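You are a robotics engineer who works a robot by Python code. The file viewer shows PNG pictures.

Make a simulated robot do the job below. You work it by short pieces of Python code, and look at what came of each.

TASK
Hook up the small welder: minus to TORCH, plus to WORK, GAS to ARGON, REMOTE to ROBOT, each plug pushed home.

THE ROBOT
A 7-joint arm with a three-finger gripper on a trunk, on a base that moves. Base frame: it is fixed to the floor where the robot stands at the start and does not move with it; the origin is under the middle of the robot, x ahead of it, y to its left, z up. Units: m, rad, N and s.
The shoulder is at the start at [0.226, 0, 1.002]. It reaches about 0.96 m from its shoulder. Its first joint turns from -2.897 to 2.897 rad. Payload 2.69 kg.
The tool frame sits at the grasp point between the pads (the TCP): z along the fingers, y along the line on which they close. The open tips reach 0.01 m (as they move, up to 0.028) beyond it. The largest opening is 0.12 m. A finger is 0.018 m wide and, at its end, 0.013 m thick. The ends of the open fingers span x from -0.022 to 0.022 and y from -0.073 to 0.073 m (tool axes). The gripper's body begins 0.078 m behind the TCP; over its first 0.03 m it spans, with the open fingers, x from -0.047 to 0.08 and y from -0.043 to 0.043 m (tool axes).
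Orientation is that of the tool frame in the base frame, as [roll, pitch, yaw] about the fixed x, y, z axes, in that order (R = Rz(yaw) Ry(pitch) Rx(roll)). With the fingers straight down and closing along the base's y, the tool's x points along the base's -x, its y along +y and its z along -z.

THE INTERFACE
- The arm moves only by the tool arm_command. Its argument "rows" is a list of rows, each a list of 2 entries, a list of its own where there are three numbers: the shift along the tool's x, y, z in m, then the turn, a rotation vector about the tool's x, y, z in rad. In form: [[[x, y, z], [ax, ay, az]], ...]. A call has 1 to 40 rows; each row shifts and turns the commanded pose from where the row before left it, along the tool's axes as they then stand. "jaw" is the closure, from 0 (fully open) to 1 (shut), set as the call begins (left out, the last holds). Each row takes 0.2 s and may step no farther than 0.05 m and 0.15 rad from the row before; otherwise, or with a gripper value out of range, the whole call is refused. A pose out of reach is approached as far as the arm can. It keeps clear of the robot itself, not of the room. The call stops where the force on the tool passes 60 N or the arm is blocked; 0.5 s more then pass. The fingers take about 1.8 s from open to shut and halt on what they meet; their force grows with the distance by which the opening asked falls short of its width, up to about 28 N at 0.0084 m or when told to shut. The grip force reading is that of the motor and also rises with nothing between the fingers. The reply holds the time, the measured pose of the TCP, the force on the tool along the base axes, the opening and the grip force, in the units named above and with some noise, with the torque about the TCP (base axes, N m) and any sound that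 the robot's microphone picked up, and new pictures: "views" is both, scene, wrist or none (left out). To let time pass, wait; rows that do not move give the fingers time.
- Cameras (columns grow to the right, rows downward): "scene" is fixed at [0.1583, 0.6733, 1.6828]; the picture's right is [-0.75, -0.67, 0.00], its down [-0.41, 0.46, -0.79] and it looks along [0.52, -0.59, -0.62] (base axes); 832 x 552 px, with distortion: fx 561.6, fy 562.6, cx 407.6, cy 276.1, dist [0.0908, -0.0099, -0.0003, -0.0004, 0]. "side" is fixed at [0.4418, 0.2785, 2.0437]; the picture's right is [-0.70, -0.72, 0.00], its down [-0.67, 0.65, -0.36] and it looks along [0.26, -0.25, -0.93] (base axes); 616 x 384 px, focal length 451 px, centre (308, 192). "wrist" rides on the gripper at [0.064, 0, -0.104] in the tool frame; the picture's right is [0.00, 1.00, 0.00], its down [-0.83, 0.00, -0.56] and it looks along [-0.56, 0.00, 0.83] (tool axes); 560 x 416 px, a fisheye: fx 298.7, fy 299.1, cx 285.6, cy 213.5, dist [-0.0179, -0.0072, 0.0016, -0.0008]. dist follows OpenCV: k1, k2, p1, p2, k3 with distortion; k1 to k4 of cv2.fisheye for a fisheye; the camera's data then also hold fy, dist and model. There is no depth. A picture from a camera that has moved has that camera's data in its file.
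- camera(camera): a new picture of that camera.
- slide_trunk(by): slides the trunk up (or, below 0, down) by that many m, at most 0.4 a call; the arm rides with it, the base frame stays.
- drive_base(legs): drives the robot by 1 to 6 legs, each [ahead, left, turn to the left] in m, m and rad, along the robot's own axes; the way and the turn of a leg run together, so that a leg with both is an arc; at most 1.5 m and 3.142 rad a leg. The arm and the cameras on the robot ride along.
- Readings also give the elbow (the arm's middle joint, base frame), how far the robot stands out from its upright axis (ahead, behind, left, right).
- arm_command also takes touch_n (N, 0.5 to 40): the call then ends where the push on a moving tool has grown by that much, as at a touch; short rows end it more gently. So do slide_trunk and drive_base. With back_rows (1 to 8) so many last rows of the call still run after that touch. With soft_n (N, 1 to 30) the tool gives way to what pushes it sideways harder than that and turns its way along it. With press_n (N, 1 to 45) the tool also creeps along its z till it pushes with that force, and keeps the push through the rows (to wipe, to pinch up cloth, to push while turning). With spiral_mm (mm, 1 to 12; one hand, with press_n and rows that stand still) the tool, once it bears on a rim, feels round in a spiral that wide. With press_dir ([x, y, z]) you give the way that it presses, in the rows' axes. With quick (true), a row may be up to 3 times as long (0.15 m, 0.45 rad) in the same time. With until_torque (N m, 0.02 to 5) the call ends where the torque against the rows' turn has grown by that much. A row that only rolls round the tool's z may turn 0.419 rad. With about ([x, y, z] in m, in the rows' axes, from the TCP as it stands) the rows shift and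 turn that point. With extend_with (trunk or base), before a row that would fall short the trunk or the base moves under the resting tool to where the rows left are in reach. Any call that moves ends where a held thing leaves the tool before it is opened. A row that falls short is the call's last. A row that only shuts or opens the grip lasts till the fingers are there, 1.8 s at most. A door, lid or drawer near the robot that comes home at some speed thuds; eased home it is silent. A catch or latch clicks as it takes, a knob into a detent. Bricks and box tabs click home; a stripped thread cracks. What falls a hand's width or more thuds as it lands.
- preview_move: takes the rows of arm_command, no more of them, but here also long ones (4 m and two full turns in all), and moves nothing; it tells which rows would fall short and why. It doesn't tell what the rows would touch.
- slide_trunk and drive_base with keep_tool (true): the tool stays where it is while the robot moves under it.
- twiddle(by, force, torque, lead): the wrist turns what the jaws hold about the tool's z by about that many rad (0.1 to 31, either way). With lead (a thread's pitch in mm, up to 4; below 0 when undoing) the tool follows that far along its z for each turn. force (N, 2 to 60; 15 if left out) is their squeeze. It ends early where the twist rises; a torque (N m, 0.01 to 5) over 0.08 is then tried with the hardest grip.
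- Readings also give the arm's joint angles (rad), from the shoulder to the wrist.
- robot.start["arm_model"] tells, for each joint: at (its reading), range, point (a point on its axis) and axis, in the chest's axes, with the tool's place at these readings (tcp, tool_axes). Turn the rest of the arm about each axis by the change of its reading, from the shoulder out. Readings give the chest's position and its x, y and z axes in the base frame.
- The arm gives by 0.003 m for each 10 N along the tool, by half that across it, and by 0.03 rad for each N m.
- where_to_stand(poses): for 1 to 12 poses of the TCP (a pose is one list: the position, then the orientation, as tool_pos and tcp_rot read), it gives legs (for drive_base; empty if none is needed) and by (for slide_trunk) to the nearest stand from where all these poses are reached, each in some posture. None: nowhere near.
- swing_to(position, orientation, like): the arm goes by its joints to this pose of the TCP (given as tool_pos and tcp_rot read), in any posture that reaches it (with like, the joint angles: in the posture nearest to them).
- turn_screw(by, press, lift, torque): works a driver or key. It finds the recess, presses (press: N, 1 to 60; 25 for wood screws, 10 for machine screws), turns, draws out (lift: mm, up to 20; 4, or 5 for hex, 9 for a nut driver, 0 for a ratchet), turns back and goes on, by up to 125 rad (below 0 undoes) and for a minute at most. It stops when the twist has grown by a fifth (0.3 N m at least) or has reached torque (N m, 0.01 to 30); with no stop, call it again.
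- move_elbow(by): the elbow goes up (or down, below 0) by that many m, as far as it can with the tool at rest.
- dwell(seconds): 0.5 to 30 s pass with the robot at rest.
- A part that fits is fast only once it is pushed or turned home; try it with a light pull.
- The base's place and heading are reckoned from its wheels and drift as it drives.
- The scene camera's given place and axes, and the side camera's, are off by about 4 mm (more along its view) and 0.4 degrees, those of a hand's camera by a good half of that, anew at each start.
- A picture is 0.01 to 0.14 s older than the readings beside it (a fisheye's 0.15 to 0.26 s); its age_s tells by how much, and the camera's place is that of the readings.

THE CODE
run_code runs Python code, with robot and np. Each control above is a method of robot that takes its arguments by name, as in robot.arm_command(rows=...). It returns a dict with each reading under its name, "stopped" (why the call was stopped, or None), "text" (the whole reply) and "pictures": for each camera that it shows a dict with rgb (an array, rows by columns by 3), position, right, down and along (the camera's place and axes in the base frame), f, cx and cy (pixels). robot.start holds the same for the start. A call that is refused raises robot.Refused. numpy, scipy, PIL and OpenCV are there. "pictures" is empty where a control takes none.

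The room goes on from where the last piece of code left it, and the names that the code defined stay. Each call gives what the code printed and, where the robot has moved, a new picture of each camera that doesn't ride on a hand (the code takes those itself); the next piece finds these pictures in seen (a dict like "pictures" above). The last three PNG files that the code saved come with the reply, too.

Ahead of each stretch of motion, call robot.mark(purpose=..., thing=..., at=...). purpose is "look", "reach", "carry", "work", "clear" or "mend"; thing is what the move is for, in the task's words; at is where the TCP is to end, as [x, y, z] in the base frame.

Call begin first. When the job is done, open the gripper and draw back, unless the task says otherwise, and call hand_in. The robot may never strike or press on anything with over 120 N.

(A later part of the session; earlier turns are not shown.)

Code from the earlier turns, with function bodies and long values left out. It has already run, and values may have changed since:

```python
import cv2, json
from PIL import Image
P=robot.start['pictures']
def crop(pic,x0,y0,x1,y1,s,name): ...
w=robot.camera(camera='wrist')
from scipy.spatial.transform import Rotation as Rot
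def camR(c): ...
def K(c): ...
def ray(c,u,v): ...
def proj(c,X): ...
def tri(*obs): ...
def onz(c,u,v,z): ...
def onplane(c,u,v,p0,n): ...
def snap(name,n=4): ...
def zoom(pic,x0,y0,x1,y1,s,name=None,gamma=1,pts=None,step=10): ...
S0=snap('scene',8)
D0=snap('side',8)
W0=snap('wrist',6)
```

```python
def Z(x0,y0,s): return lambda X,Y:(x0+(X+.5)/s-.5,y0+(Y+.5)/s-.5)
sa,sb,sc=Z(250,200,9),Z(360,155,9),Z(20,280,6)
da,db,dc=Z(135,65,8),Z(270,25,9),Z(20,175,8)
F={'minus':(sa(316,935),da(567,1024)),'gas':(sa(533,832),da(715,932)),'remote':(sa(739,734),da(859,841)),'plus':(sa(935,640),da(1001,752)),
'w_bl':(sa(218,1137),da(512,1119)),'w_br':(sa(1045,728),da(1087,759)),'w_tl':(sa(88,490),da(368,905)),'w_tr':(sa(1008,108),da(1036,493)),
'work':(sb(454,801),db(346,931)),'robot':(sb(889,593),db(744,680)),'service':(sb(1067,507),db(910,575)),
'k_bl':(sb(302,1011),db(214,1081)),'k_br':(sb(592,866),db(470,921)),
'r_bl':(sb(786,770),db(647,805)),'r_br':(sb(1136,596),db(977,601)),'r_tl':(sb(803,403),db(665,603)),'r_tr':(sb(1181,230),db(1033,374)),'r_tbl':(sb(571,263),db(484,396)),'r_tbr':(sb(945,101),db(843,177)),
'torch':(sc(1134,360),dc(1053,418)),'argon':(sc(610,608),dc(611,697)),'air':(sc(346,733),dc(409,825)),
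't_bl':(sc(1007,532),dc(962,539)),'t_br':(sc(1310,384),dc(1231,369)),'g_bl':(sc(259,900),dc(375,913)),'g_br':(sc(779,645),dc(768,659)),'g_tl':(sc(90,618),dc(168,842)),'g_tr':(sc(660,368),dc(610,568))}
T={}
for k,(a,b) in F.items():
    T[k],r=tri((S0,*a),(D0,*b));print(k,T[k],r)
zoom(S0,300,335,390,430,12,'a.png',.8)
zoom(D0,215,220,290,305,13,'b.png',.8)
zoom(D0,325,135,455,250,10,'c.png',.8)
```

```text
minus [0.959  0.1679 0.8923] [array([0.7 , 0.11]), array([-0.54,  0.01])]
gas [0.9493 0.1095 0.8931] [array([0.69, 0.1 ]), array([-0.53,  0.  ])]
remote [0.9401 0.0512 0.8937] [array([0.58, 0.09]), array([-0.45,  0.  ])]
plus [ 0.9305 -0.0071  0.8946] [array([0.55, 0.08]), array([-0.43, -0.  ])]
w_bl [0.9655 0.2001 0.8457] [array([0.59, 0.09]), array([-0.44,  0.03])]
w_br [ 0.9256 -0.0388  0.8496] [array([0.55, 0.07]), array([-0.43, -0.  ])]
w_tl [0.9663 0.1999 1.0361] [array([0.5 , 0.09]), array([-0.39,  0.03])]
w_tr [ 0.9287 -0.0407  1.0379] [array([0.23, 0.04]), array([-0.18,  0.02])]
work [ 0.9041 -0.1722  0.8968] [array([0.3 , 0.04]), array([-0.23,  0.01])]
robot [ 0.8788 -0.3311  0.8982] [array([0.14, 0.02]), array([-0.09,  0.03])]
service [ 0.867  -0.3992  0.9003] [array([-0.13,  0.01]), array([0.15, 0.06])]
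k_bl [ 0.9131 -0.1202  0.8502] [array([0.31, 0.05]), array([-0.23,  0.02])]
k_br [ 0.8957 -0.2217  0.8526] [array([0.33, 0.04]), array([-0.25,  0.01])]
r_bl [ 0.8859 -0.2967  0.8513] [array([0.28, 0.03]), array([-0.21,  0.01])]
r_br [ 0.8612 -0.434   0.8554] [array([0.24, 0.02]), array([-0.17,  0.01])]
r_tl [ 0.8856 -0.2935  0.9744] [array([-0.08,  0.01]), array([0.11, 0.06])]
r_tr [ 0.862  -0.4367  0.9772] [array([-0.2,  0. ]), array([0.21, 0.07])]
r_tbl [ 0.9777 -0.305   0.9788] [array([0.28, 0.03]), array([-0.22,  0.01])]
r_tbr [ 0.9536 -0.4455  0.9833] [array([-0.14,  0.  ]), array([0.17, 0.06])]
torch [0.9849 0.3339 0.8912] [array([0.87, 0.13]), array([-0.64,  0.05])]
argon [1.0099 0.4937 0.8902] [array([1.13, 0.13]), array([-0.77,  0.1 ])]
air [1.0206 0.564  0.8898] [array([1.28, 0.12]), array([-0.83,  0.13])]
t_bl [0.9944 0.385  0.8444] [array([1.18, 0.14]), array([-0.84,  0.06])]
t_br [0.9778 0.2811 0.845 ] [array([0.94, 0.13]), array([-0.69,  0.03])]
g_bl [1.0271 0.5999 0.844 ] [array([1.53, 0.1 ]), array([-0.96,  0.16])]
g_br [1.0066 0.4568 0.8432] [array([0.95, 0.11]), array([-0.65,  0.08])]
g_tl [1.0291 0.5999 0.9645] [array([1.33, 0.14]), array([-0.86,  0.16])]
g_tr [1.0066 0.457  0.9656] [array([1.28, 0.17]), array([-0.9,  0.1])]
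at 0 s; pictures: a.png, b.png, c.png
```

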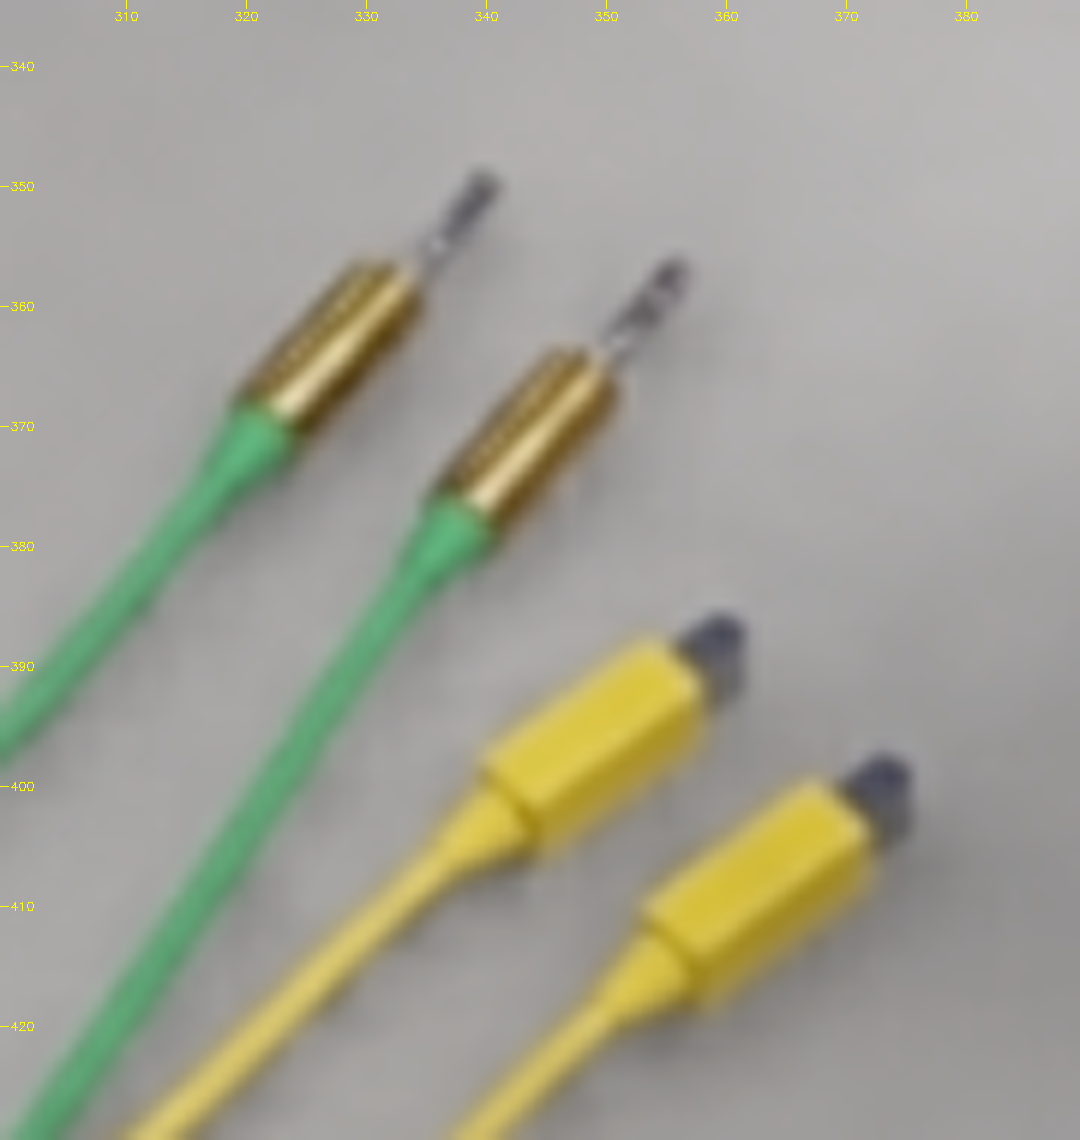

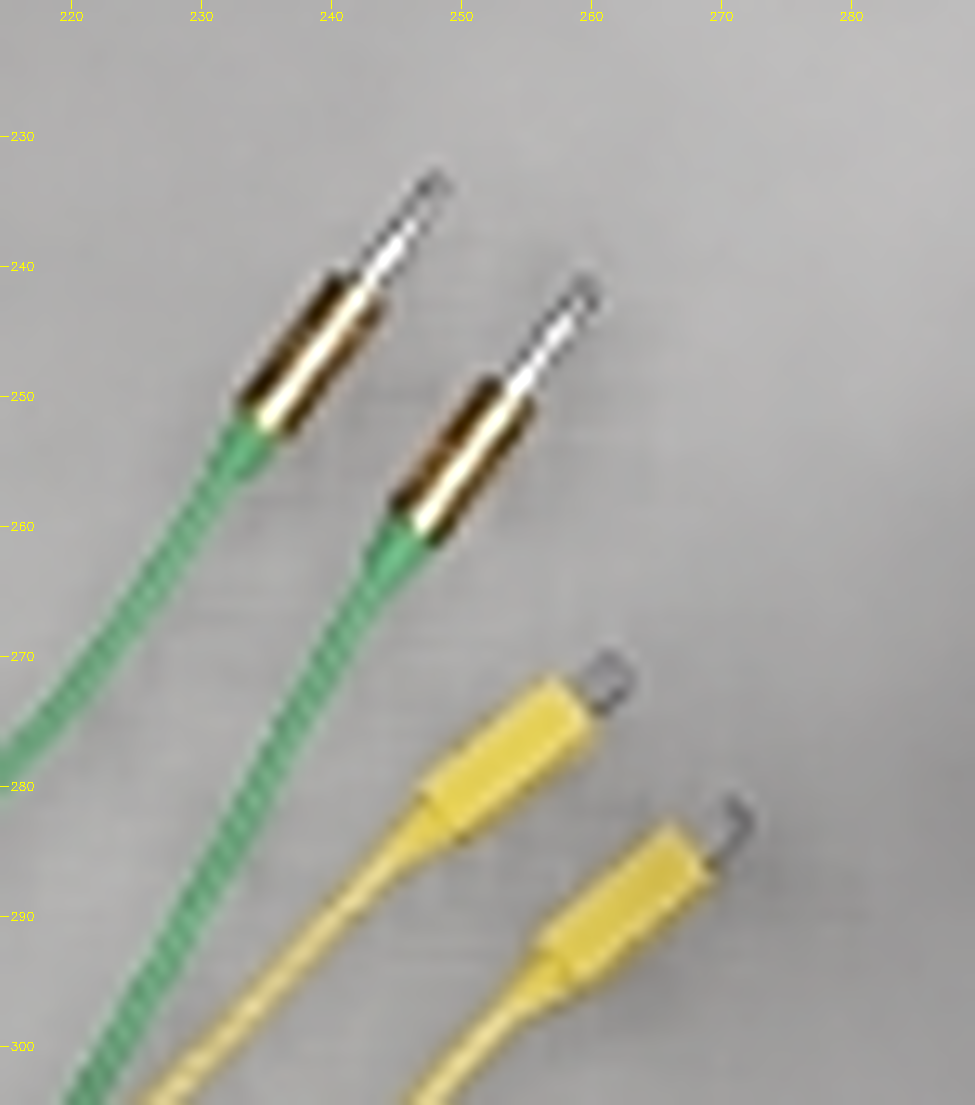

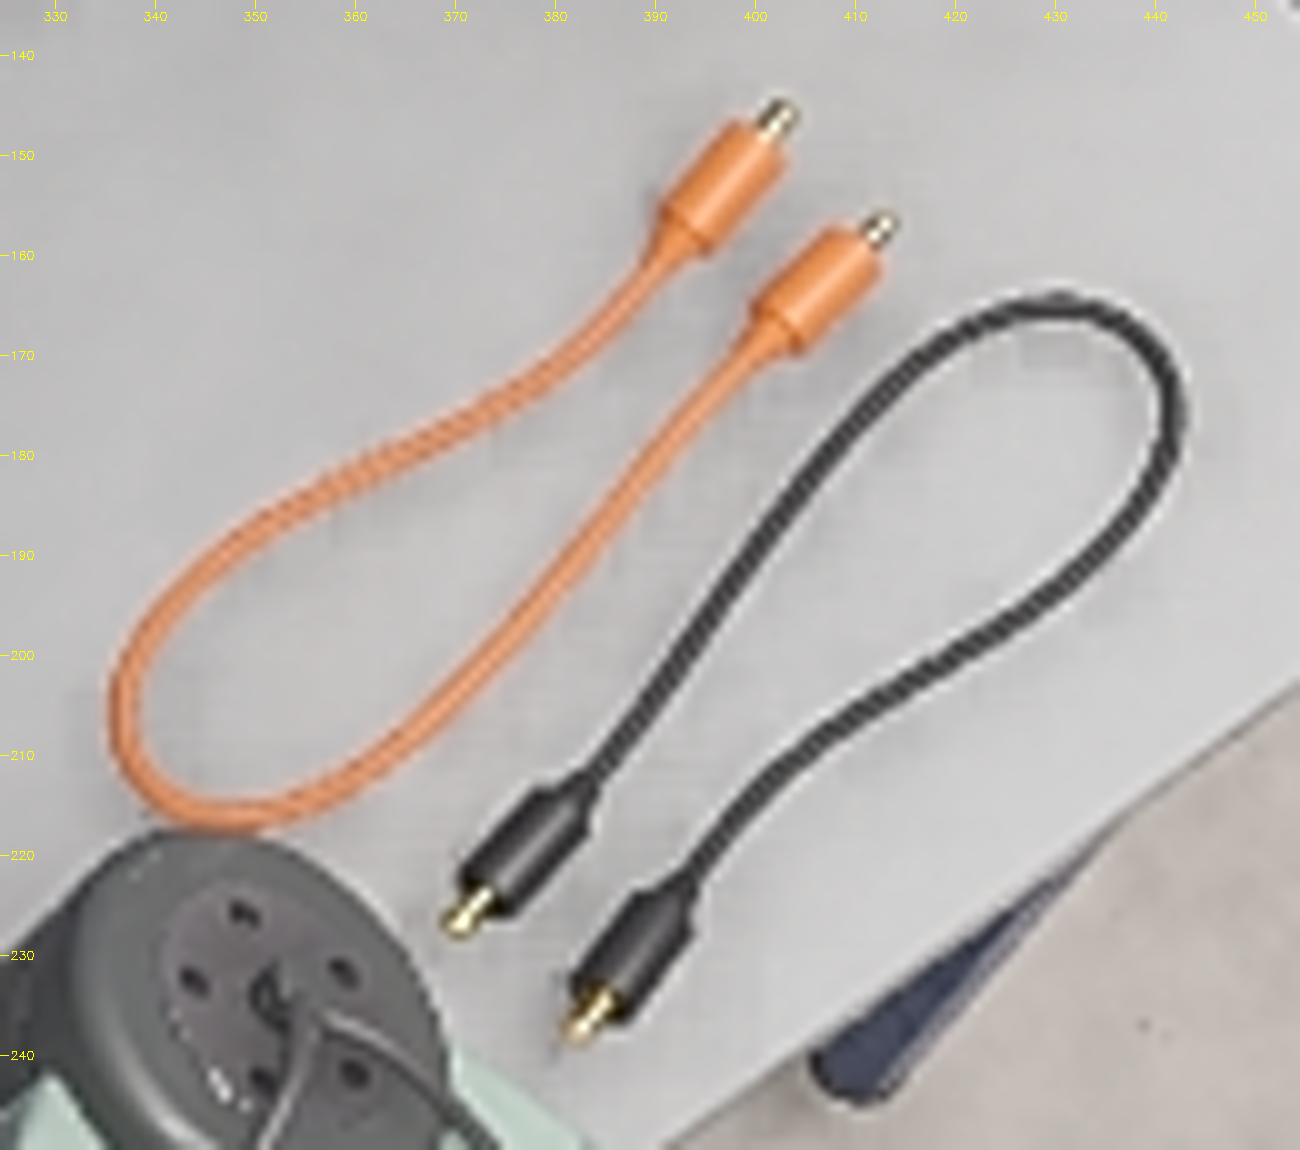

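```python
zoom(S0,480,245,600,360,10,'a.png',.8)
zoom(W0,0,220,100,390,8,'b.png',.8)
zoom(W0,170,285,270,365,12,'c.png',.8)
```

```text
at 0 s; pictures: a.png, b.png, c.png
```

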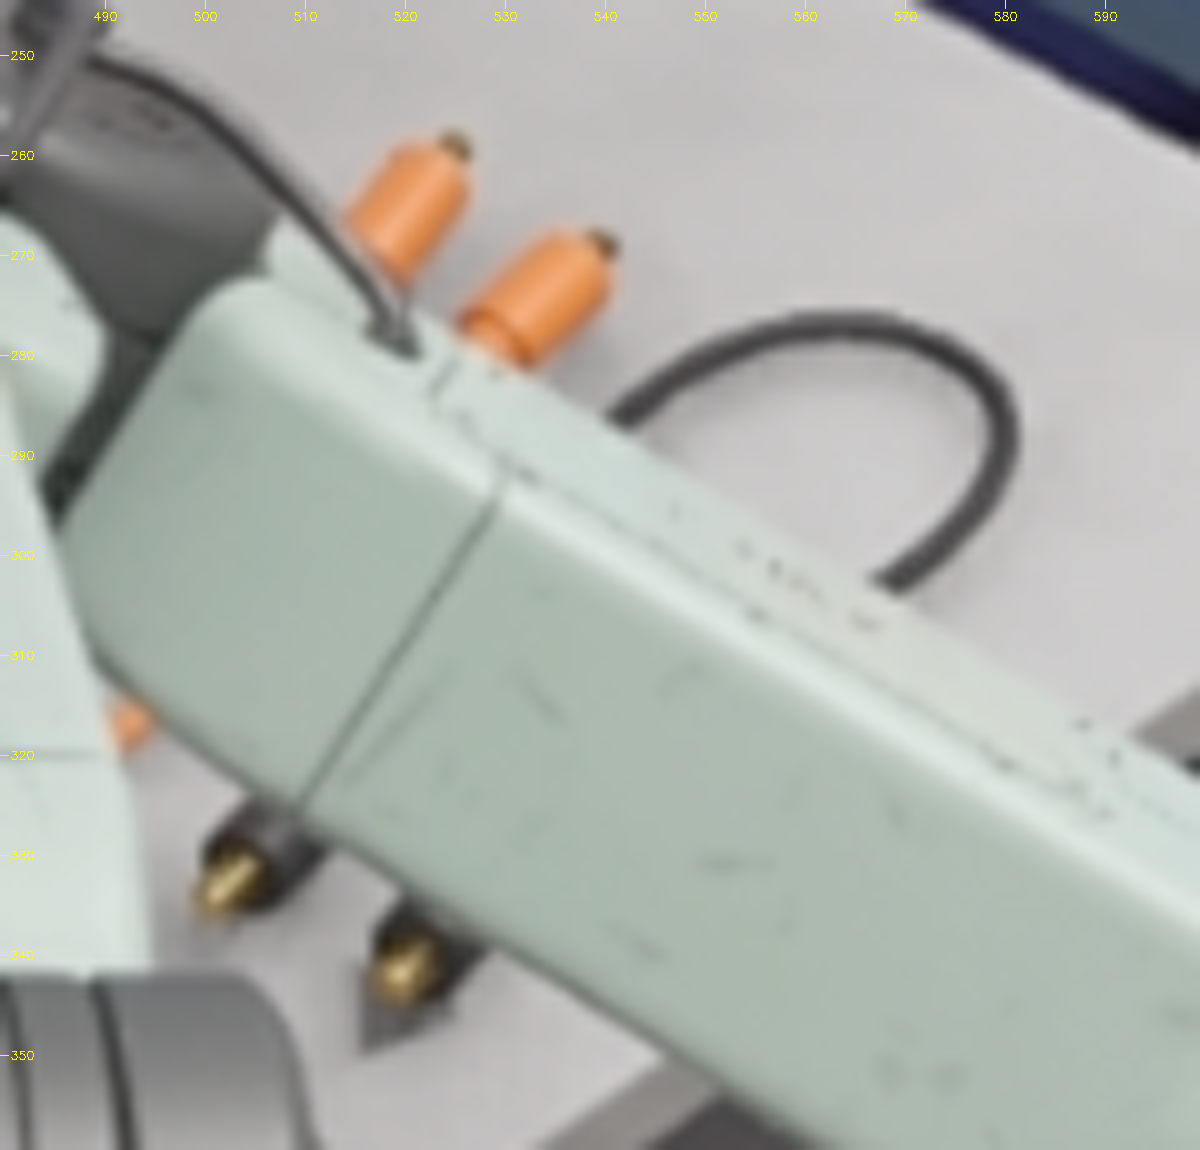

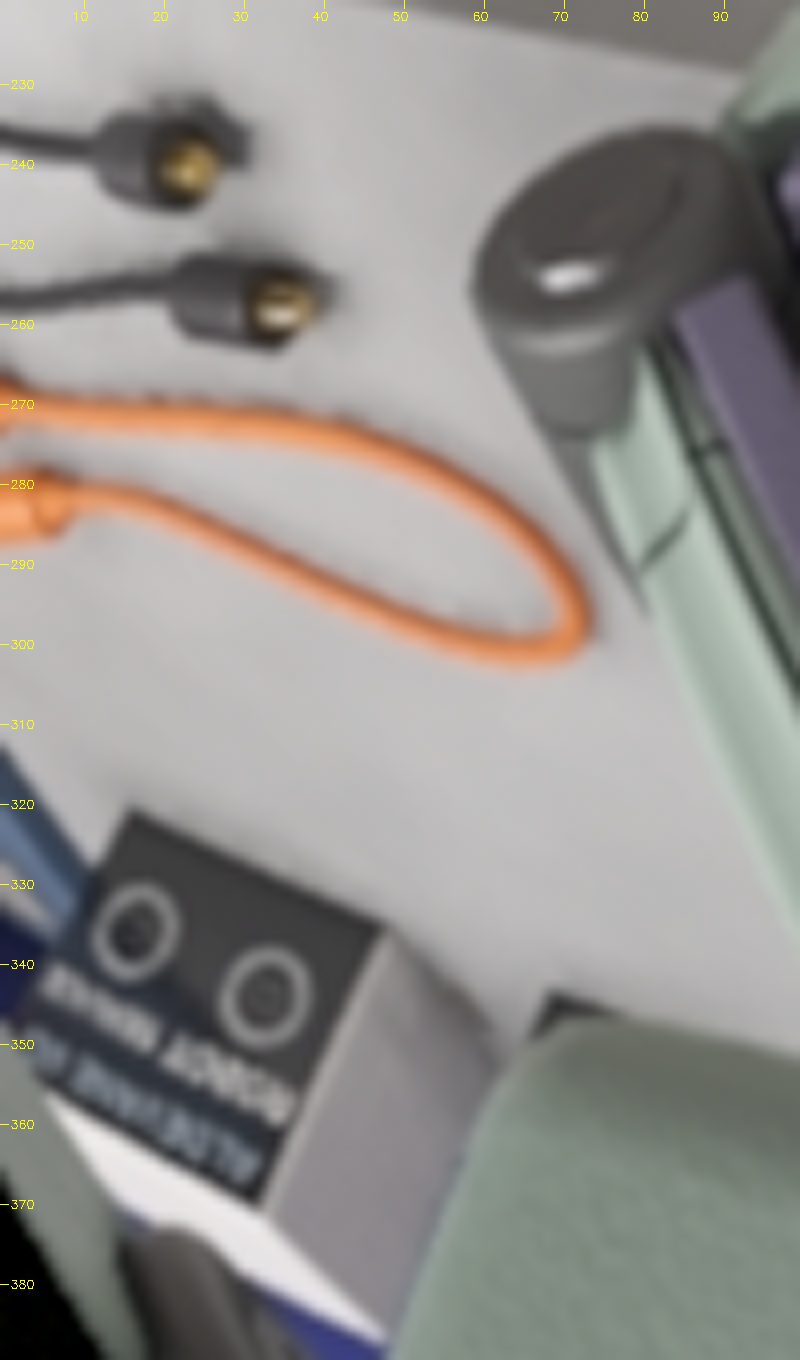

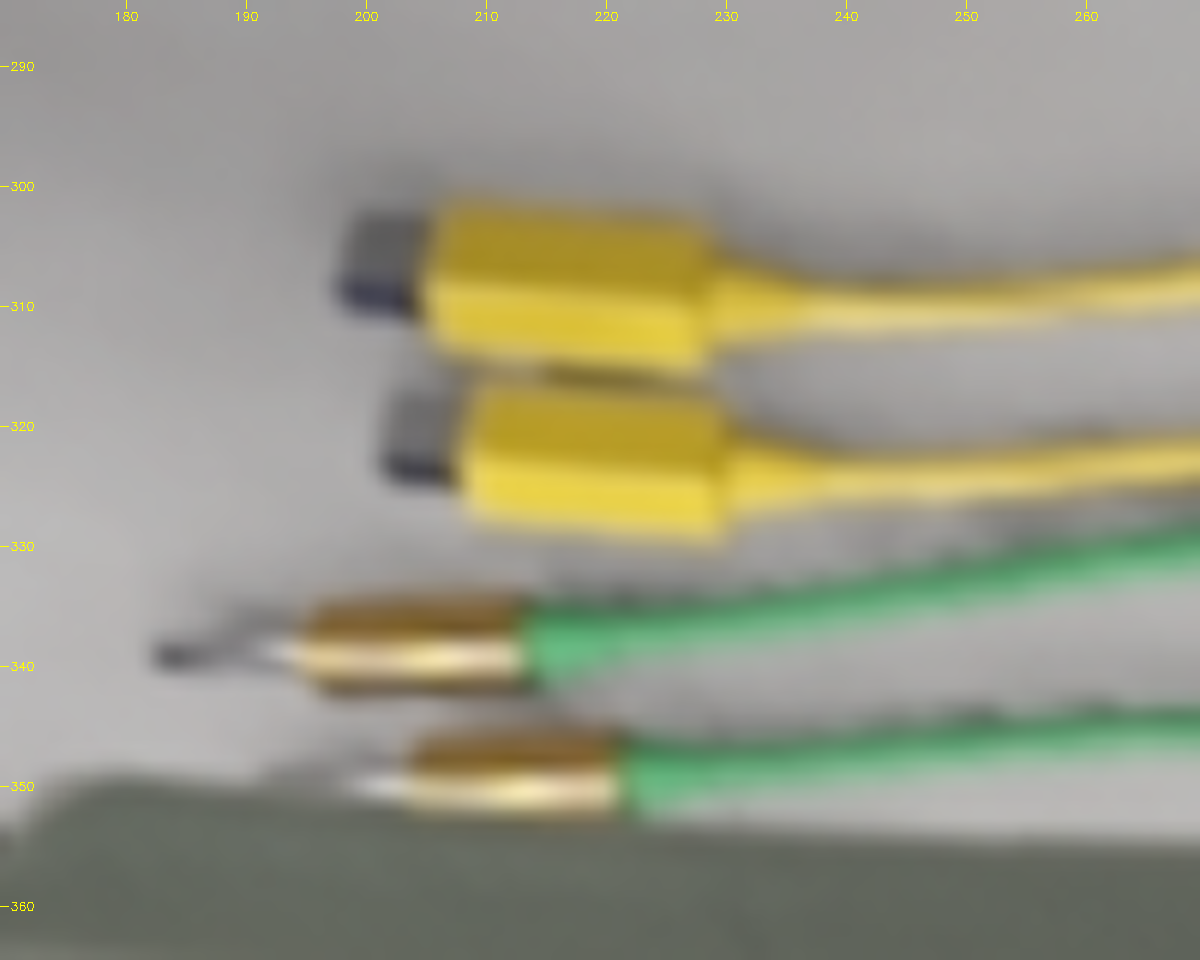

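```python
from scipy.optimize import least_squares
s1,d1,d2,s2,w1,w2=Z(300,335,12),Z(215,220,13),Z(325,135,10),Z(480,245,10),Z(0,220,8),Z(170,285,12)
OBS={k:[('S',*a),('D',*b)] for k,(a,b) in F.items()}
OBS['robot'].append(('W0',*w1(265,997)));OBS['service'].append(('W0',*w1(135,932)))
OBS['r_bl'].append(('W0',*w1(388,926)));OBS['r_br'].append(('W0',*w1(131,805)));OBS['r_tl'].append(('W0',*w1(261,1210)))
OBS['g1tip']=[('S',*s1(488,178)),('D',*d1(441,178))]
OBS['g2tip']=[('S',*s1(678,265)),('D',*d1(590,283)),('W0',*w2(155,650))]
OBS['g1c']=[('S',*s1(329,348)),('D',*d1(311,357)),('W0',*w2(520,780))]
OBS['g2c']=[('S',*s1(523,442)),('D',*d1(461,462)),('W0',*w2(415,648))]
OBS['y1c']=[('S',*s1(596,748)),('D',*d1(507,762)),('W0',*w2(598,460))]
OBS['y2c']=[('S',*s1(760,896)),('D',*d1(624,908)),('W0',*w2(570,287))]
OBS['y1tip']=[('S',*s1(732,645)),('D',*d1(622,667)),('W0',*w2(384,435))]
OBS['y2tip']=[('S',*s1(897,787)),('D',*d1(741,810)),('W0',*w2(342,262))]
OBS['o1tip']=[('S',*s2(456,143)),('D',*d2(786,106))]
OBS['o2tip']=[('S',*s2(604,240)),('D',*d2(887,220))]
OBS['o1c']=[('S',*s2(410,212)),('D',*d2(724,187))]
OBS['o2c']=[('S',*s2(538,302)),('D',*d2(817,292))]
OBS['b1tip']=[('S',*s2(212,900)),('D',*d2(455,925)),('W0',*w1(292,310))]
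OBS['b2tip']=[('S',*s2(395,982)),('D',*d2(575,1031)),('W0',*w1(195,173))]
CAM={'S':S0,'D':D0,'W0':W0}
def adj(c,p):
    o=dict(c);R=camR(c)
    o['position']=np.array(c['position'])+R.T@p[:3]
    R2=Rot.from_rotvec(p[3:6]).as_matrix().T@R
    o['right'],o['down'],o['along']=R2
    return o
socks=['minus','gas','remote','plus','work','robot','service','torch','argon','air']
tabl=['w_bl','w_br','k_bl','k_br','r_bl','r_br','t_bl','t_br','g_bl','g_br']
def bundle(extra=None,verbose=True):
    names=list(OBS)
    X0=np.array([tri(*[(CAM[c],u,v) for c,u,v in OBS[k]])[0] for k in names])
    def unpack(x):
        cams={k:adj(c,x[0:6] if k[0]=='S' else x[6:12] if k[0]=='D' else x[12:18]) for k,c in CAM.items()}
        return cams,dict(zip(names,x[22:].reshape(-1,3)))
    def res(x):
        cams,X=unpack(x);r=[]
        for cn,c in cams.items():
            L=[(k,u,v) for k in names for cc,u,v in OBS[k] if cc==cn]
            if L: r+=list(((np.atleast_2d(proj(c,[X[k] for k,_,_ in L]))-[(u,v) for _,u,v in L])/np.array([[(.15 if cn[0]!='W' else .5) if k in socks else (.4 if cn[0]!='W' else .8)] for k,_,_ in L])).ravel())
        for o,sp,sr in((0,.003,.005),(6,.003,.005),(12,.0018,.003)):
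            r+=list(x[o:o+3]/[sp,sp,sp*1.7])+list(x[o+3:o+6]/sr)
        r+=[(X[k][2]-x[18])/.001 for k in tabl]+[(X[k][2]-x[19])/.0003 for k in socks]
        n=np.array([np.cos(x[20]),np.sin(x[20]),0])
        r+=[(X[k]@n-x[21])/.0005 for k in socks+['w_tl','w_tr','r_tl','r_tr','g_tl','g_tr'][:0]]
        for a,b in(('w_bl','w_tl'),('w_br','w_tr'),('r_bl','r_tl'),('r_br','r_tr'),('g_bl','g_tl'),('g_br','g_tr')):
            r+=list((X[a]-X[b])[:2]/.0015)
        if extra: r+=extra(x,X)
        return np.array(r)
    x0=np.r_[np.zeros(18),.848,.894,-.16,.92,X0.ravel()]
    s=least_squares(res,x0,x_scale=.001,loss='soft_l1',f_scale=2)
    cams,X=unpack(s.x)
    sd=np.sqrt(np.diag(np.linalg.inv(s.jac.T@s.jac)))
    if verbose:
        print('cost',s.cost,len(s.fun)-len(s.x));print(s.x[:18].reshape(3,6));print('table,sock,yaw,d',s.x[18:22],sd[18:22])
        for i,k in enumerate(names): print(k,X[k],sd[22+3*i:25+3*i],[np.round(proj(cams[c],X[k])-[u,v],1).tolist() for c,u,v in OBS[k]])
    return s.x,cams,X
bx,BC,BX=bundle()
```

```text
cost 13.896514563669239 108
[[ 0.0002 -0.0009  0.0031 -0.0093 -0.0009 -0.0018]
 [ 0.0002  0.0004 -0.0024  0.0039 -0.0008  0.0013]
 [ 0.0003 -0.0002  0.0005 -0.0012  0.0015  0.0013]]
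table,sock,yaw,d [ 0.8173  0.8652 -0.1524  0.9391] [0.0044 0.0041 0.0029 0.0051]
minus [0.9751 0.1619 0.8652] [0.0048 0.0027 0.0041] [[-0.0, -0.0], [0.0, 0.1]]
gas [0.9657 0.1019 0.8651] [0.0048 0.0028 0.0041] [[0.0, -0.0], [-0.0, 0.0]]
remote [0.9565 0.0419 0.8651] [0.0048 0.003  0.0041] [[-0.0, -0.0], [-0.0, 0.0]]
plus [ 0.9472 -0.0182  0.8652] [0.0048 0.0033 0.0041] [[0.0, 0.0], [-0.0, -0.0]]
w_bl [0.9818 0.1948 0.8172] [0.0049 0.0027 0.0044] [[-0.1, -0.1], [0.2, 0.1]]
w_br [ 0.9434 -0.0517  0.8172] [0.0049 0.0035 0.0044] [[0.0, 0.1], [-0.1, -0.2]]
w_tl [0.9816 0.1948 1.0136] [0.0049 0.0026 0.0037] [[-0.3, -0.0], [0.4, -0.0]]
w_tr [ 0.944  -0.0518  1.0137] [0.0048 0.0035 0.0037] [[-0.1, -0.1], [0.2, 0.2]]
work [ 0.9212 -0.1888  0.8652] [0.0048 0.0041 0.0041] [[0.0, 0.0], [-0.0, -0.0]]
robot [ 0.8959 -0.3531  0.8652] [0.0048 0.005  0.0041] [[0.1, -0.1], [-0.1, 0.0], [-0.0, -0.1]]
service [ 0.8848 -0.425   0.8652] [0.0048 0.0054 0.0041] [[-0.1, 0.1], [0.1, -0.0], [0.1, -0.1]]
k_bl [ 0.9305 -0.1354  0.8173] [0.0049 0.004  0.0045] [[-0.0, 0.0], [0.1, -0.0]]
k_br [ 0.9139 -0.2412  0.8175] [0.0049 0.0045 0.0045] [[0.1, 0.2], [-0.1, -0.1]]
r_bl [ 0.9031 -0.317   0.8174] [0.0049 0.0049 0.0044] [[0.0, -0.0], [-0.2, 0.1], [0.1, 0.0]]
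r_br [ 0.8798 -0.4621  0.8173] [0.0049 0.0058 0.0045] [[0.3, 0.2], [-0.2, -0.2], [-0.4, -0.0]]
r_tl [ 0.9036 -0.316   0.9422] [0.0049 0.0049 0.004 ] [[-0.0, 0.2], [0.3, -0.2], [0.1, 0.3]]
r_tr [ 0.8793 -0.4626  0.9454] [0.0049 0.0058 0.0041] [[-0.1, -0.1], [-0.0, 0.1]]
r_tbl [ 0.999  -0.3276  0.9463] [0.0056 0.0053 0.0046] [[0.1, 0.0], [-0.1, -0.0]]
r_tbr [ 0.9754 -0.4742  0.9491] [0.0057 0.0063 0.0047] [[-0.1, -0.0], [0.1, 0.0]]
torch [1.0011 0.3319 0.8652] [0.005  0.0024 0.0041] [[-0.1, 0.0], [0.1, 0.0]]
argon [1.0262 0.4955 0.8652] [0.0051 0.0026 0.0041] [[-0.0, 0.0], [0.0, -0.0]]
air [1.0372 0.5673 0.8652] [0.0052 0.0028 0.0041] [[0.0, 0.0], [-0.0, -0.0]]
t_bl [1.0111 0.3845 0.8172] [0.0052 0.0025 0.0045] [[0.1, -0.0], [-0.2, 0.0]]
t_br [0.9943 0.278  0.8172] [0.0051 0.0026 0.0045] [[0.1, -0.0], [-0.1, 0.1]]
g_bl [1.0446 0.6043 0.8173] [0.0054 0.0029 0.0044] [[0.2, 0.0], [-0.2, -0.0]]
g_br [1.0226 0.4579 0.8171] [0.0052 0.0026 0.0044] [[-0.1, -0.1], [0.1, 0.2]]
g_tl [1.0447 0.6037 0.943 ] [0.0053 0.0029 0.004 ] [[-0.1, 0.0], [0.1, 0.0]]
g_tr [1.0224 0.4579 0.9431] [0.0052 0.0025 0.004 ] [[0.0, 0.0], [-0.1, -0.1]]
g1tip [0.8147 0.1502 0.8239] [0.0043 0.0028 0.0048] [[0.1, 0.0], [-0.2, -0.0]]
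g2tip [0.7751 0.1426 0.8235] [0.0041 0.0026 0.0044] [[0.2, 0.2], [-0.1, -0.1], [0.0, 0.5]]
g1c [0.8043 0.1961 0.825 ] [0.0042 0.0025 0.0044] [[0.1, 0.3], [-0.1, -0.2], [-0.1, 0.7]]
g2c [0.7647 0.1882 0.8247] [0.004  0.0025 0.0044] [[0.2, 0.1], [-0.0, -0.2], [0.5, 0.4]]
y1c [0.7099 0.2241 0.8243] [0.0037 0.0023 0.0043] [[-0.1, -0.0], [0.0, 0.1], [-0.3, -0.0]]
y2c [0.6702 0.2269 0.824 ] [0.0036 0.0023 0.0043] [[-0.2, -0.1], [0.2, 0.2], [-0.3, -0.3]]
y1tip [0.709 0.194 0.823] [0.0037 0.0024 0.0043] [[0.2, 0.0], [-0.3, -0.0], [-0.0, -0.0]]
y2tip [0.6693 0.1964 0.8228] [0.0036 0.0024 0.0043] [[0.1, -0.1], [-0.2, 0.1], [0.0, -0.3]]
o1tip [ 0.6916 -0.3641  0.8345] [0.0041 0.0054 0.0048] [[0.1, 0.0], [-0.2, -0.0]]
o2tip [ 0.6458 -0.3591  0.8305] [0.0039 0.0053 0.0048] [[0.0, 0.0], [-0.1, -0.0]]
o1c [ 0.6851 -0.331   0.8352] [0.004  0.0052 0.0048] [[-0.3, -0.0], [0.4, 0.1]]
o2c [ 0.6443 -0.3259  0.8317] [0.0038 0.0051 0.0048] [[-0.1, -0.0], [0.1, 0.0]]
b1tip [ 0.5867 -0.1054  0.8301] [0.0033 0.0036 0.0043] [[0.1, -0.1], [0.0, 0.1], [0.5, -0.0]]
b2tip [ 0.5416 -0.1042  0.8374] [0.0031 0.0036 0.0042] [[-0.1, -0.2], [0.0, 0.1], [0.1, -0.6]]
at 0 s; pictures: none, as the robot has not moved
```

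```python
AM=robot.start['arm_model']
q0=np.array(AM['at']);QR=np.array(AM['range']);JP=np.array(AM['point']);JA=np.array(AM['axis']);JA/=np.linalg.norm(JA,axis=1)[:,None]
def fk(q,full=False):
    R=np.eye(3);t=np.zeros(3);pts=[]
    for i in range(7):
        pts.append(R@JP[i]+t)
        Ri=Rot.from_rotvec(JA[i]*(q[i]-q0[i])).as_matrix()
        t=t+R@(JP[i]-Ri@JP[i]);R=R@Ri
    o=(R@np.array(AM['tcp'])+t,R@np.array(AM['tool_axes']).T)
    return o+(np.array(pts),) if full else o
def toolR(yaw,tilt,roll=0):
    # plug points along yaw; fingers lean forward by tilt; roll about the plug's axis
    R0=np.diag([-1.,1,-1])
    return Rot.from_euler('z',yaw).as_matrix()@Rot.from_euler('x',roll).as_matrix()@Rot.from_euler('y',-tilt).as_matrix()@R0
def rpy(R): return Rot.from_matrix(R).as_euler('xyz')
def ik(p,R,qs,chest,head=0):
    Rc=Rot.from_euler('z',head).as_matrix();p=Rc.T@(np.array(p)-chest);R=Rc.T@R
    def f(q):
        a,b=fk(q);return np.r_[(a-p)*10,Rot.from_matrix(b@R.T).as_rotvec()*3,(q-qs)*.01]
    s=least_squares(f,np.clip(qs,QR[:,0]+.051,QR[:,1]-.051),bounds=(QR[:,0]+.05,QR[:,1]-.05))
    return s.x,np.linalg.norm(s.fun[:6]),Rc@fk(s.x,True)[2][3]+chest
YAW=-0.1524;N=np.array([np.cos(YAW),np.sin(YAW),0])
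print('table edge',[onz(BC['D'],u,v,.818) for u,v in((491,176),(391,249),(305,313),(210,383),(357,32))])
th=np.radians(20)
poses={}
for k,y in(('b1tip',1.6),('b2tip',1.7)): poses[k]=(BX[k]+[0,-.05,.02],toolR(y,th))
for k,y in(('o1c',-1.38),('o2c',-1.52),('g1c',-1.35),('g2c',-1.35),('y1c',-1.6),('y2c',-1.6)): poses[k]=(BX[k]+[0,.015,.02],toolR(y,th))
for k in['minus','torch','plus','work','gas','argon','remote','robot']: poses[k]=(BX[k]-.03*N+[0,0,.02],toolR(YAW,th))
print(robot.where_to_stand(poses=[list(poses[k][0])+list(rpy(poses[k][1])) for k in['b1tip','b2tip','o1c','o2c','g1c','y2c','minus','torch','plus','argon','robot']])['text'])
for bxy,hd in(((.14,.14),0),((.15,.2),-.15),((.1,.22),0)):
    ch=np.array([bxy[0]+.122*np.cos(hd),bxy[1]+.122*np.sin(hd),1.004]);print(bxy,hd)
    for k,(p,R) in poses.items():
        q,e,el=ik(p,R,q0,ch,hd);print('  ',k,np.round(q,2),round(e,3),np.round(el,2))
```

```text
table edge [array([ 0.4445, -0.4816,  0.818 ]), array([ 0.504, -0.104,  0.818]), array([0.5474, 0.1881, 0.818 ]), array([0.5918, 0.4774, 0.818 ]), array([ 1.0892, -0.5864,  0.818 ])]
legs: [[0.3, 0.075, 0.0]]
by: 0.0
(0.14, 0.14) 0
   b1tip [ 1.45  1.38 -0.92  2.52 -1.03  1.96 -2.95] 3.187 [ 0.43 -0.21  0.96]
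   b2tip [ 1.41  1.36 -0.71  2.52 -0.74  1.96 -2.95] 3.321 [ 0.44 -0.21  0.95]
   o1c [ 1.81  1.68 -1.47  1.84 -1.78  1.58 -1.74] 0.0 [ 0.31 -0.22  1.05]
   o2c [ 1.9   1.68 -1.47  1.93 -1.78  1.62 -1.6 ] 0.0 [ 0.28 -0.21  1.05]
   g1c [ 0.66  1.73 -1.51  1.98 -1.56  1.87 -0.5 ] 0.0 [ 0.66 -0.05  1.06]
   g2c [ 0.72  1.73 -1.49  2.12 -1.53  1.88 -0.41] 0.0 [ 0.65 -0.07  1.06]
   y1c [ 0.63  1.78 -1.51  2.17 -1.36  1.85 -0.  ] 0.0 [ 0.67 -0.04  1.08]
   y2c [ 0.63  1.81 -1.49  2.28 -1.3   1.82  0.1 ] 0.0 [ 0.66 -0.04  1.09]
   minus [ 0.81  1.7  -1.42  1.75 -1.72  1.54 -2.04] 0.0 [ 0.63 -0.09  1.06]
   torch [ 0.38  1.76 -1.51  1.48 -1.72  1.54 -1.88] 0.0 [0.7  0.04 1.07]
   plus [ 1.18  1.62 -1.35  1.78 -1.71  1.52 -2.38] 0.0 [ 0.53 -0.18  1.03]
   work [ 1.38  1.57 -1.31  1.58 -1.69  1.5  -2.8 ] 0.0 [ 0.46 -0.21  1.01]
   gas [ 0.94  1.68 -1.39  1.79 -1.72  1.53 -2.14] 0.0 [ 0.6  -0.13  1.05]
   argon [-0.12  1.76 -1.6   0.92 -1.73  1.53 -1.95] 0.0 [0.71 0.22 1.07]
   remote [ 1.07  1.65 -1.37  1.8  -1.72  1.53 -2.26] 0.0 [ 0.57 -0.16  1.04]
   robot [ 1.49  1.71 -1.5   1.38 -1.57  1.29 -2.95] 0.545 [ 0.43 -0.21  1.06]
(0.15, 0.2) -0.15
   b1tip [ 1.34  1.39 -0.93  2.52 -1.04  1.96 -2.95] 3.392 [ 0.43 -0.19  0.96]
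   b2tip [ 1.29  1.36 -0.7   2.52 -0.73  1.96 -2.95] 3.535 [ 0.44 -0.18  0.95]
   o1c [ 1.68  1.69 -1.48  1.78 -1.77  1.55 -1.81] 0.0 [ 0.31 -0.19  1.05]
   o2c [ 1.76  1.69 -1.48  1.86 -1.78  1.59 -1.67] 0.0 [ 0.28 -0.18  1.05]
   g1c [ 0.59  1.73 -1.5   2.03 -1.57  1.86 -0.52] 0.0 [ 0.65 -0.05  1.06]
   g2c [ 0.65  1.73 -1.48  2.17 -1.53  1.88 -0.44] 0.0 [ 0.64 -0.06  1.06]
   y1c [ 0.57  1.78 -1.49  2.23 -1.37  1.85 -0.03] 0.0 [ 0.66 -0.04  1.08]
   y2c [ 0.57  1.81 -1.48  2.34 -1.31  1.82  0.08] 0.0 [ 0.65 -0.04  1.09]
   minus [ 0.73  1.7  -1.41  1.78 -1.72  1.53 -2.08] 0.0 [ 0.62 -0.09  1.05]
   torch [ 0.31  1.75 -1.49  1.56 -1.72  1.54 -1.88] 0.0 [0.7  0.04 1.07]
   plus [ 1.08  1.62 -1.35  1.78 -1.7   1.51 -2.44] 0.0 [ 0.52 -0.16  1.03]
   work [ 1.26  1.57 -1.31  1.54 -1.67  1.5  -2.87] 0.0 [ 0.46 -0.18  1.01]
   gas [ 0.86  1.67 -1.39  1.81 -1.72  1.53 -2.18] 0.0 [ 0.59 -0.12  1.05]
   argon [-0.17  1.76 -1.58  1.07 -1.73  1.54 -1.9 ] 0.0 [0.72 0.21 1.07]
   remote [ 0.98  1.64 -1.36  1.81 -1.71  1.52 -2.31] 0.0 [ 0.55 -0.14  1.04]
   robot [ 1.36  1.73 -1.52  1.37 -1.57  1.26 -2.95] 0.681 [ 0.43 -0.19  1.06]
(0.1, 0.22) 0
   b1tip [ 1.53  1.43 -1.06  2.52 -1.25  1.96 -2.95] 3.794 [ 0.37 -0.14  0.97]
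   b2tip [ 1.5   1.42 -0.93  2.52 -1.03  1.96 -2.95] 3.949 [ 0.37 -0.14  0.97]
   o1c [ 1.67  1.71 -1.54  1.48 -1.76  1.49 -1.94] 0.0 [ 0.32 -0.14  1.06]
   o2c [ 1.76  1.72 -1.54  1.58 -1.76  1.52 -1.78] 0.0 [ 0.29 -0.14  1.06]
   g1c [ 0.82  1.73 -1.52  1.91 -1.63  1.83 -0.72] 0.0 [ 0.59 -0.01  1.06]
   g2c [ 0.89  1.72 -1.49  2.05 -1.61  1.85 -0.66] 0.0 [ 0.57 -0.03  1.06]
   y1c [ 0.84  1.74 -1.49  2.14 -1.47  1.89 -0.24] 0.0 [ 0.59 -0.02  1.07]
   y2c [ 0.87  1.74 -1.47  2.26 -1.42  1.88 -0.15] 0.0 [ 0.58 -0.03  1.07]
   minus [ 0.88  1.69 -1.43  1.59 -1.72  1.49 -2.27] 0.0 [ 0.58 -0.03  1.05]
   torch [ 0.5   1.74 -1.5   1.41 -1.72  1.5  -2.06] 0.0 [0.65 0.08 1.07]
   plus [ 1.16  1.63 -1.37  1.52 -1.69  1.47 -2.63] 0.0 [ 0.5  -0.1   1.03]
   work [ 1.3   1.69 -1.46  1.28 -1.57  1.35 -2.95] 0.192 [ 0.45 -0.12  1.05]
   gas [ 0.99  1.67 -1.41  1.59 -1.71  1.48 -2.38] 0.0 [ 0.55 -0.06  1.04]
   argon [ 0.03  1.75 -1.58  0.96 -1.72  1.5  -2.05] 0.0 [0.68 0.24 1.07]
   remote [ 1.08  1.65 -1.39  1.57 -1.7   1.48 -2.5 ] 0.0 [ 0.52 -0.08  1.04]
   robot [ 1.4   1.76 -1.62  1.18 -1.57  1.15 -2.95] 1.02 [ 0.42 -0.12  1.07]
at 0 s; pictures: scene, side
```

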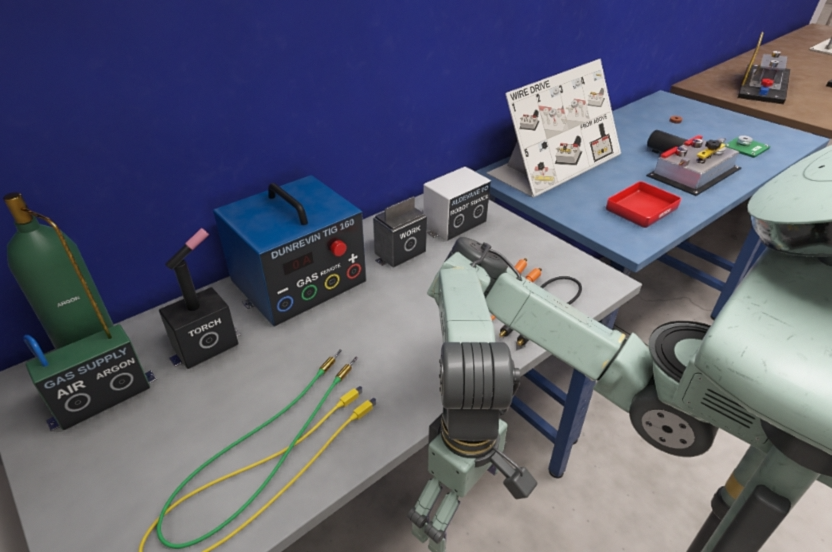

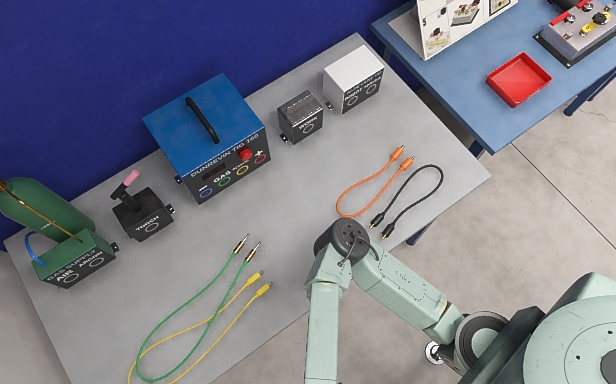

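```python
qf=np.array([.8,1.85,-1.7,1.7,1.3,-1.4,1.])
poses['b2drag']=(np.array([.57,-.13,.85]),toolR(3.0,th))
for bxy,hd in(((.14,.14),0),((.16,.2),-.15),((.1,.22),0),((.18,.1),0)):
    ch=np.array([bxy[0]+.122*np.cos(hd),bxy[1]+.122*np.sin(hd),1.004]);print(bxy,hd)
    for k,(p,R) in poses.items():
        qs=qf.copy();qs[6]=-1.5 if k[0]=='b' else 1.5
        q,e,el=ik(p,R,qs,ch,hd);print('  ',k,np.round(q,2),round(e,3),np.round(el,2))
print('knob',tri((BC['S'],*sa(815,450)),(BC['D'],*da(897,737))))
def pathlen(pts,z=.822):
    X=np.array([onz(BC['D'],*d2(*p),z) for p in pts]);return np.linalg.norm(np.diff(X,axis=0),axis=1).sum(),X
print(pathlen([(590,780),(680,650),(770,520),(860,410),(950,335),(1030,305),(1110,315),(1165,370),(1170,450),(1120,540),(1030,620),(900,690),(790,760),(690,880)]))
print(pathlen([(660,260),(590,340),(500,410),(380,465),(260,530),(170,610),(122,700),(145,780),(230,815),(330,795),(440,715),(540,600),(640,470),(755,350)]))
```

```text
(0.14, 0.14) 0
   b1tip [ 2.04  1.63 -1.43  2.01  2.04 -1.68 -1.57] 0.0 [ 0.23 -0.2   1.03]
   b2tip [ 2.14  1.63 -1.4   2.08  2.05 -1.75 -1.7 ] 0.0 [ 0.2  -0.18  1.03]
   o1c [ 1.82  1.85 -1.59  1.84  1.48 -1.42  1.43] 0.0 [ 0.31 -0.2   1.1 ]
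   o2c [ 1.91  1.86 -1.59  1.93  1.49 -1.44  1.57] 0.0 [ 0.28 -0.2   1.11]
   g1c [ 0.66  1.98 -1.68  1.98  1.74 -1.63  2.62] 0.0 [ 0.65 -0.03  1.14]
   g2c [ 0.72  2.03 -1.66  2.11  1.78 -1.59  2.69] 0.0 [ 0.63 -0.05  1.16]
   y1c [ 0.64  2.11 -1.69  2.14  1.96 -1.53  2.95] 0.183 [ 0.63 -0.02  1.19]
   y2c [ 0.7   2.11 -1.64  2.22  2.   -1.52  2.95] 0.381 [ 0.62 -0.03  1.19]
   minus [ 0.82  1.83 -1.53  1.75  1.52 -1.41  1.11] 0.0 [ 0.62 -0.09  1.1 ]
   torch [ 0.38  1.83 -1.59  1.48  1.5  -1.47  1.27] 0.0 [0.7  0.04 1.1 ]
   plus [ 1.2   1.77 -1.47  1.78  1.55 -1.37  0.77] 0.0 [ 0.52 -0.18  1.08]
   work [ 1.4   1.7  -1.44  1.58  1.58 -1.37  0.35] 0.0 [ 0.46 -0.21  1.05]
   gas [ 0.96  1.82 -1.51  1.79  1.53 -1.39  1.02] 0.0 [ 0.59 -0.13  1.09]
   argon [-0.12  1.77 -1.64  0.92  1.45 -1.51  1.2 ] 0.0 [0.71 0.22 1.07]
   remote [ 1.09  1.8  -1.49  1.8   1.54 -1.38  0.9 ] 0.0 [ 0.56 -0.15  1.09]
   robot [ 1.4   1.65 -1.4   1.13  1.61 -1.41 -0.12] 0.0 [ 0.46 -0.21  1.04]
   b2drag [ 1.86  1.69 -1.45  2.14  1.89 -1.92 -2.68] 0.0 [ 0.3  -0.21  1.05]
(0.16, 0.2) -0.15
   b1tip [ 1.92  1.63 -1.44  1.96  2.03 -1.71 -1.66] 0.0 [ 0.24 -0.16  1.03]
   b2tip [ 2.03  1.63 -1.41  2.02  2.04 -1.77 -1.79] 0.0 [ 0.2  -0.15  1.03]
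   o1c [ 1.71  1.83 -1.59  1.8   1.48 -1.4   1.35] 0.0 [ 0.31 -0.18  1.1 ]
   o2c [ 1.8   1.85 -1.59  1.89  1.48 -1.43  1.49] 0.0 [ 0.29 -0.17  1.1 ]
   g1c [ 0.6   1.99 -1.65  2.06  1.74 -1.61  2.62] 0.0 [ 0.64 -0.03  1.15]
   g2c [ 0.67  2.04 -1.63  2.2   1.77 -1.57  2.68] 0.0 [ 0.63 -0.04  1.17]
   y1c [ 0.6   2.11 -1.64  2.23  1.95 -1.53  2.95] 0.18 [ 0.63 -0.02  1.19]
   y2c [ 0.66  2.11 -1.58  2.32  1.99 -1.51  2.95] 0.366 [ 0.62 -0.03  1.19]
   minus [ 0.76  1.83 -1.51  1.82  1.53 -1.4   1.1 ] 0.0 [ 0.62 -0.09  1.1 ]
   torch [ 0.32  1.84 -1.57  1.6   1.51 -1.46  1.29] 0.0 [0.7  0.04 1.1 ]
   plus [ 1.13  1.77 -1.46  1.81  1.56 -1.36  0.72] 0.0 [ 0.51 -0.16  1.08]
   work [ 1.31  1.69 -1.43  1.57  1.59 -1.38  0.29] 0.0 [ 0.45 -0.18  1.05]
   gas [ 0.9   1.82 -1.49  1.85  1.54 -1.38  0.99] 0.0 [ 0.58 -0.12  1.09]
   argon [-0.15  1.79 -1.63  1.12  1.46 -1.52  1.28] 0.0 [0.73 0.2  1.08]
   remote [ 1.02  1.79 -1.47  1.85  1.55 -1.37  0.86] 0.0 [ 0.55 -0.14  1.09]
   robot [ 1.27  1.65 -1.4   1.07  1.62 -1.42 -0.19] 0.0 [ 0.47 -0.18  1.04]
   b2drag [ 1.77  1.71 -1.46  2.11  1.87 -1.92 -2.77] 0.0 [ 0.29 -0.18  1.06]
(0.1, 0.22) 0
   b1tip [ 1.88  1.62 -1.44  1.68  1.98 -1.76 -1.74] 0.0 [ 0.25 -0.13  1.03]
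   b2tip [ 1.98  1.63 -1.43  1.76  1.99 -1.81 -1.85] 0.0 [ 0.21 -0.12  1.03]
   o1c [ 1.67  1.8  -1.64  1.48  1.48 -1.4   1.22] 0.0 [ 0.32 -0.13  1.08]
   o2c [ 1.75  1.83 -1.65  1.58  1.48 -1.42  1.37] 0.0 [ 0.29 -0.13  1.09]
   g1c [ 0.81  1.93 -1.67  1.91  1.65 -1.63  2.41] 0.0 [ 0.58 -0.    1.13]
   g2c [ 0.89  1.97 -1.65  2.05  1.68 -1.6   2.47] 0.0 [ 0.56 -0.02  1.14]
   y1c [ 0.83  2.08 -1.68  2.14  1.85 -1.55  2.83] 0.0 [0.56 0.01 1.18]
   y2c [ 0.87  2.11 -1.64  2.26  1.88 -1.52  2.91] 0.0 [0.55 0.01 1.19]
   minus [ 0.89  1.8  -1.53  1.59  1.53 -1.38  0.88] 0.0 [ 0.57 -0.03  1.09]
   torch [ 0.5   1.81 -1.58  1.41  1.5  -1.43  1.09] 0.0 [0.65 0.08 1.09]
   plus [ 1.18  1.74 -1.48  1.52  1.56 -1.36  0.52] 0.0 [ 0.49 -0.09  1.07]
   work [ 1.27  1.68 -1.44  1.19  1.59 -1.38  0.08] 0.0 [ 0.46 -0.11  1.05]
   gas [ 1.    1.78 -1.51  1.59  1.54 -1.37  0.78] 0.0 [ 0.54 -0.06  1.08]
   argon [ 0.03  1.77 -1.63  0.96  1.46 -1.48  1.09] 0.0 [0.68 0.24 1.07]
   remote [ 1.1   1.76 -1.5   1.57  1.55 -1.36  0.65] 0.0 [ 0.51 -0.08  1.07]
   robot [ 0.97  1.69 -1.39  0.2   1.62 -1.43 -0.62] 0.069 [ 0.55 -0.06  1.05]
   b2drag [ 1.76  1.73 -1.52  1.84  1.82 -1.92 -2.91] 0.0 [ 0.29 -0.14  1.06]
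(0.18, 0.1) 0
   b1tip [ 2.16  1.63 -1.41  2.2   2.07 -1.66 -1.52] 0.0 [ 0.23 -0.22  1.03]
   b2tip [ 2.27  1.61 -1.37  2.25  2.08 -1.74 -1.66] 0.0 [ 0.2  -0.2   1.03]
   o1c [ 1.94  1.85 -1.54  2.04  1.48 -1.44  1.51] 0.0 [ 0.31 -0.24  1.1 ]
   o2c [ 2.03  1.85 -1.53  2.12  1.48 -1.47  1.64] 0.0 [ 0.28 -0.22  1.11]
   g1c [ 0.58  2.02 -1.68  2.05  1.81 -1.6   2.76] 0.0 [ 0.69 -0.05  1.16]
   g2c [ 0.62  2.08 -1.66  2.18  1.85 -1.55  2.84] 0.0 [ 0.68 -0.06  1.18]
   y1c [ 0.57  2.11 -1.68  2.14  2.04 -1.52  2.95] 0.489 [ 0.68 -0.04  1.19]
   y2c [ 0.62  2.11 -1.63  2.22  2.08 -1.5   2.95] 0.693 [ 0.67 -0.05  1.19]
   minus [ 0.8   1.86 -1.51  1.88  1.53 -1.43  1.26] 0.0 [ 0.67 -0.12  1.11]
   torch [ 0.33  1.85 -1.59  1.57  1.51 -1.49  1.4 ] 0.0 [0.74 0.02 1.1 ]
   plus [ 1.24  1.79 -1.45  1.96  1.55 -1.38  0.92] 0.0 [ 0.55 -0.22  1.09]
   work [ 1.5   1.71 -1.42  1.8   1.58 -1.38  0.48] 0.0 [ 0.46 -0.25  1.06]
   gas [ 0.96  1.84 -1.49  1.94  1.53 -1.41  1.17] 0.0 [ 0.63 -0.16  1.1 ]
   argon [-0.18  1.78 -1.64  0.99  1.45 -1.54  1.31] 0.0 [0.74 0.2  1.08]
   remote [ 1.1   1.82 -1.46  1.96  1.54 -1.39  1.05] 0.0 [ 0.59 -0.2   1.1 ]
   robot [ 1.56  1.65 -1.39  1.43  1.61 -1.41  0.03] 0.0 [ 0.44 -0.26  1.04]
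   b2drag [ 1.94  1.67 -1.4   2.32  1.94 -1.93 -2.57] 0.0 [ 0.3  -0.25  1.04]
knob (array([0.9366, 0.0254, 0.955 ]), [array([-0.15, -0.  ]), array([0.14, 0.07])])
(np.float64(0.485862254644773), array([[ 0.5901, -0.1675,  0.822 ],
       [ 0.5985, -0.2156,  0.822 ],
       [ 0.6072, -0.2649,  0.822 ],
       [ 0.6118, -0.3104,  0.822 ],
       [ 0.609 , -0.348 ,  0.822 ],
       [ 0.5987, -0.3726,  0.822 ],
       [ 0.5799, -0.3871,  0.822 ],
       [ 0.557 , -0.3849,  0.822 ],
       [ 0.5395, -0.3659,  0.822 ],
       [ 0.5314, -0.3332,  0.822 ],
       [ 0.5336, -0.2952,  0.822 ],
       [ 0.5459, -0.2518,  0.822 ],
       [ 0.554 , -0.213 ,  0.822 ],
       [ 0.5501, -0.1655,  0.822 ]]))
(np.float64(0.49458445353168845), array([[ 0.6859, -0.3048,  0.822 ],
       [ 0.6829, -0.2703,  0.822 ],
       [ 0.6863, -0.2344,  0.822 ],
       [ 0.6991, -0.1961,  0.822 ],
       [ 0.7095, -0.1559,  0.822 ],
       [ 0.7105, -0.1191,  0.822 ],
       [ 0.7009, -0.0892,  0.822 ],
       [ 0.6792, -0.0764,  0.822 ],
       [ 0.6549, -0.0862,  0.822 ],
       [ 0.639 , -0.111 ,  0.822 ],
       [ 0.6336, -0.1513,  0.822 ],
       [ 0.6374, -0.1982,  0.822 ],
       [ 0.6445, -0.2496,  0.822 ],
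       [ 0.6464, -0.3029,  0.822 ]]))
at 0 s; pictures: none, as the robot has not moved
```

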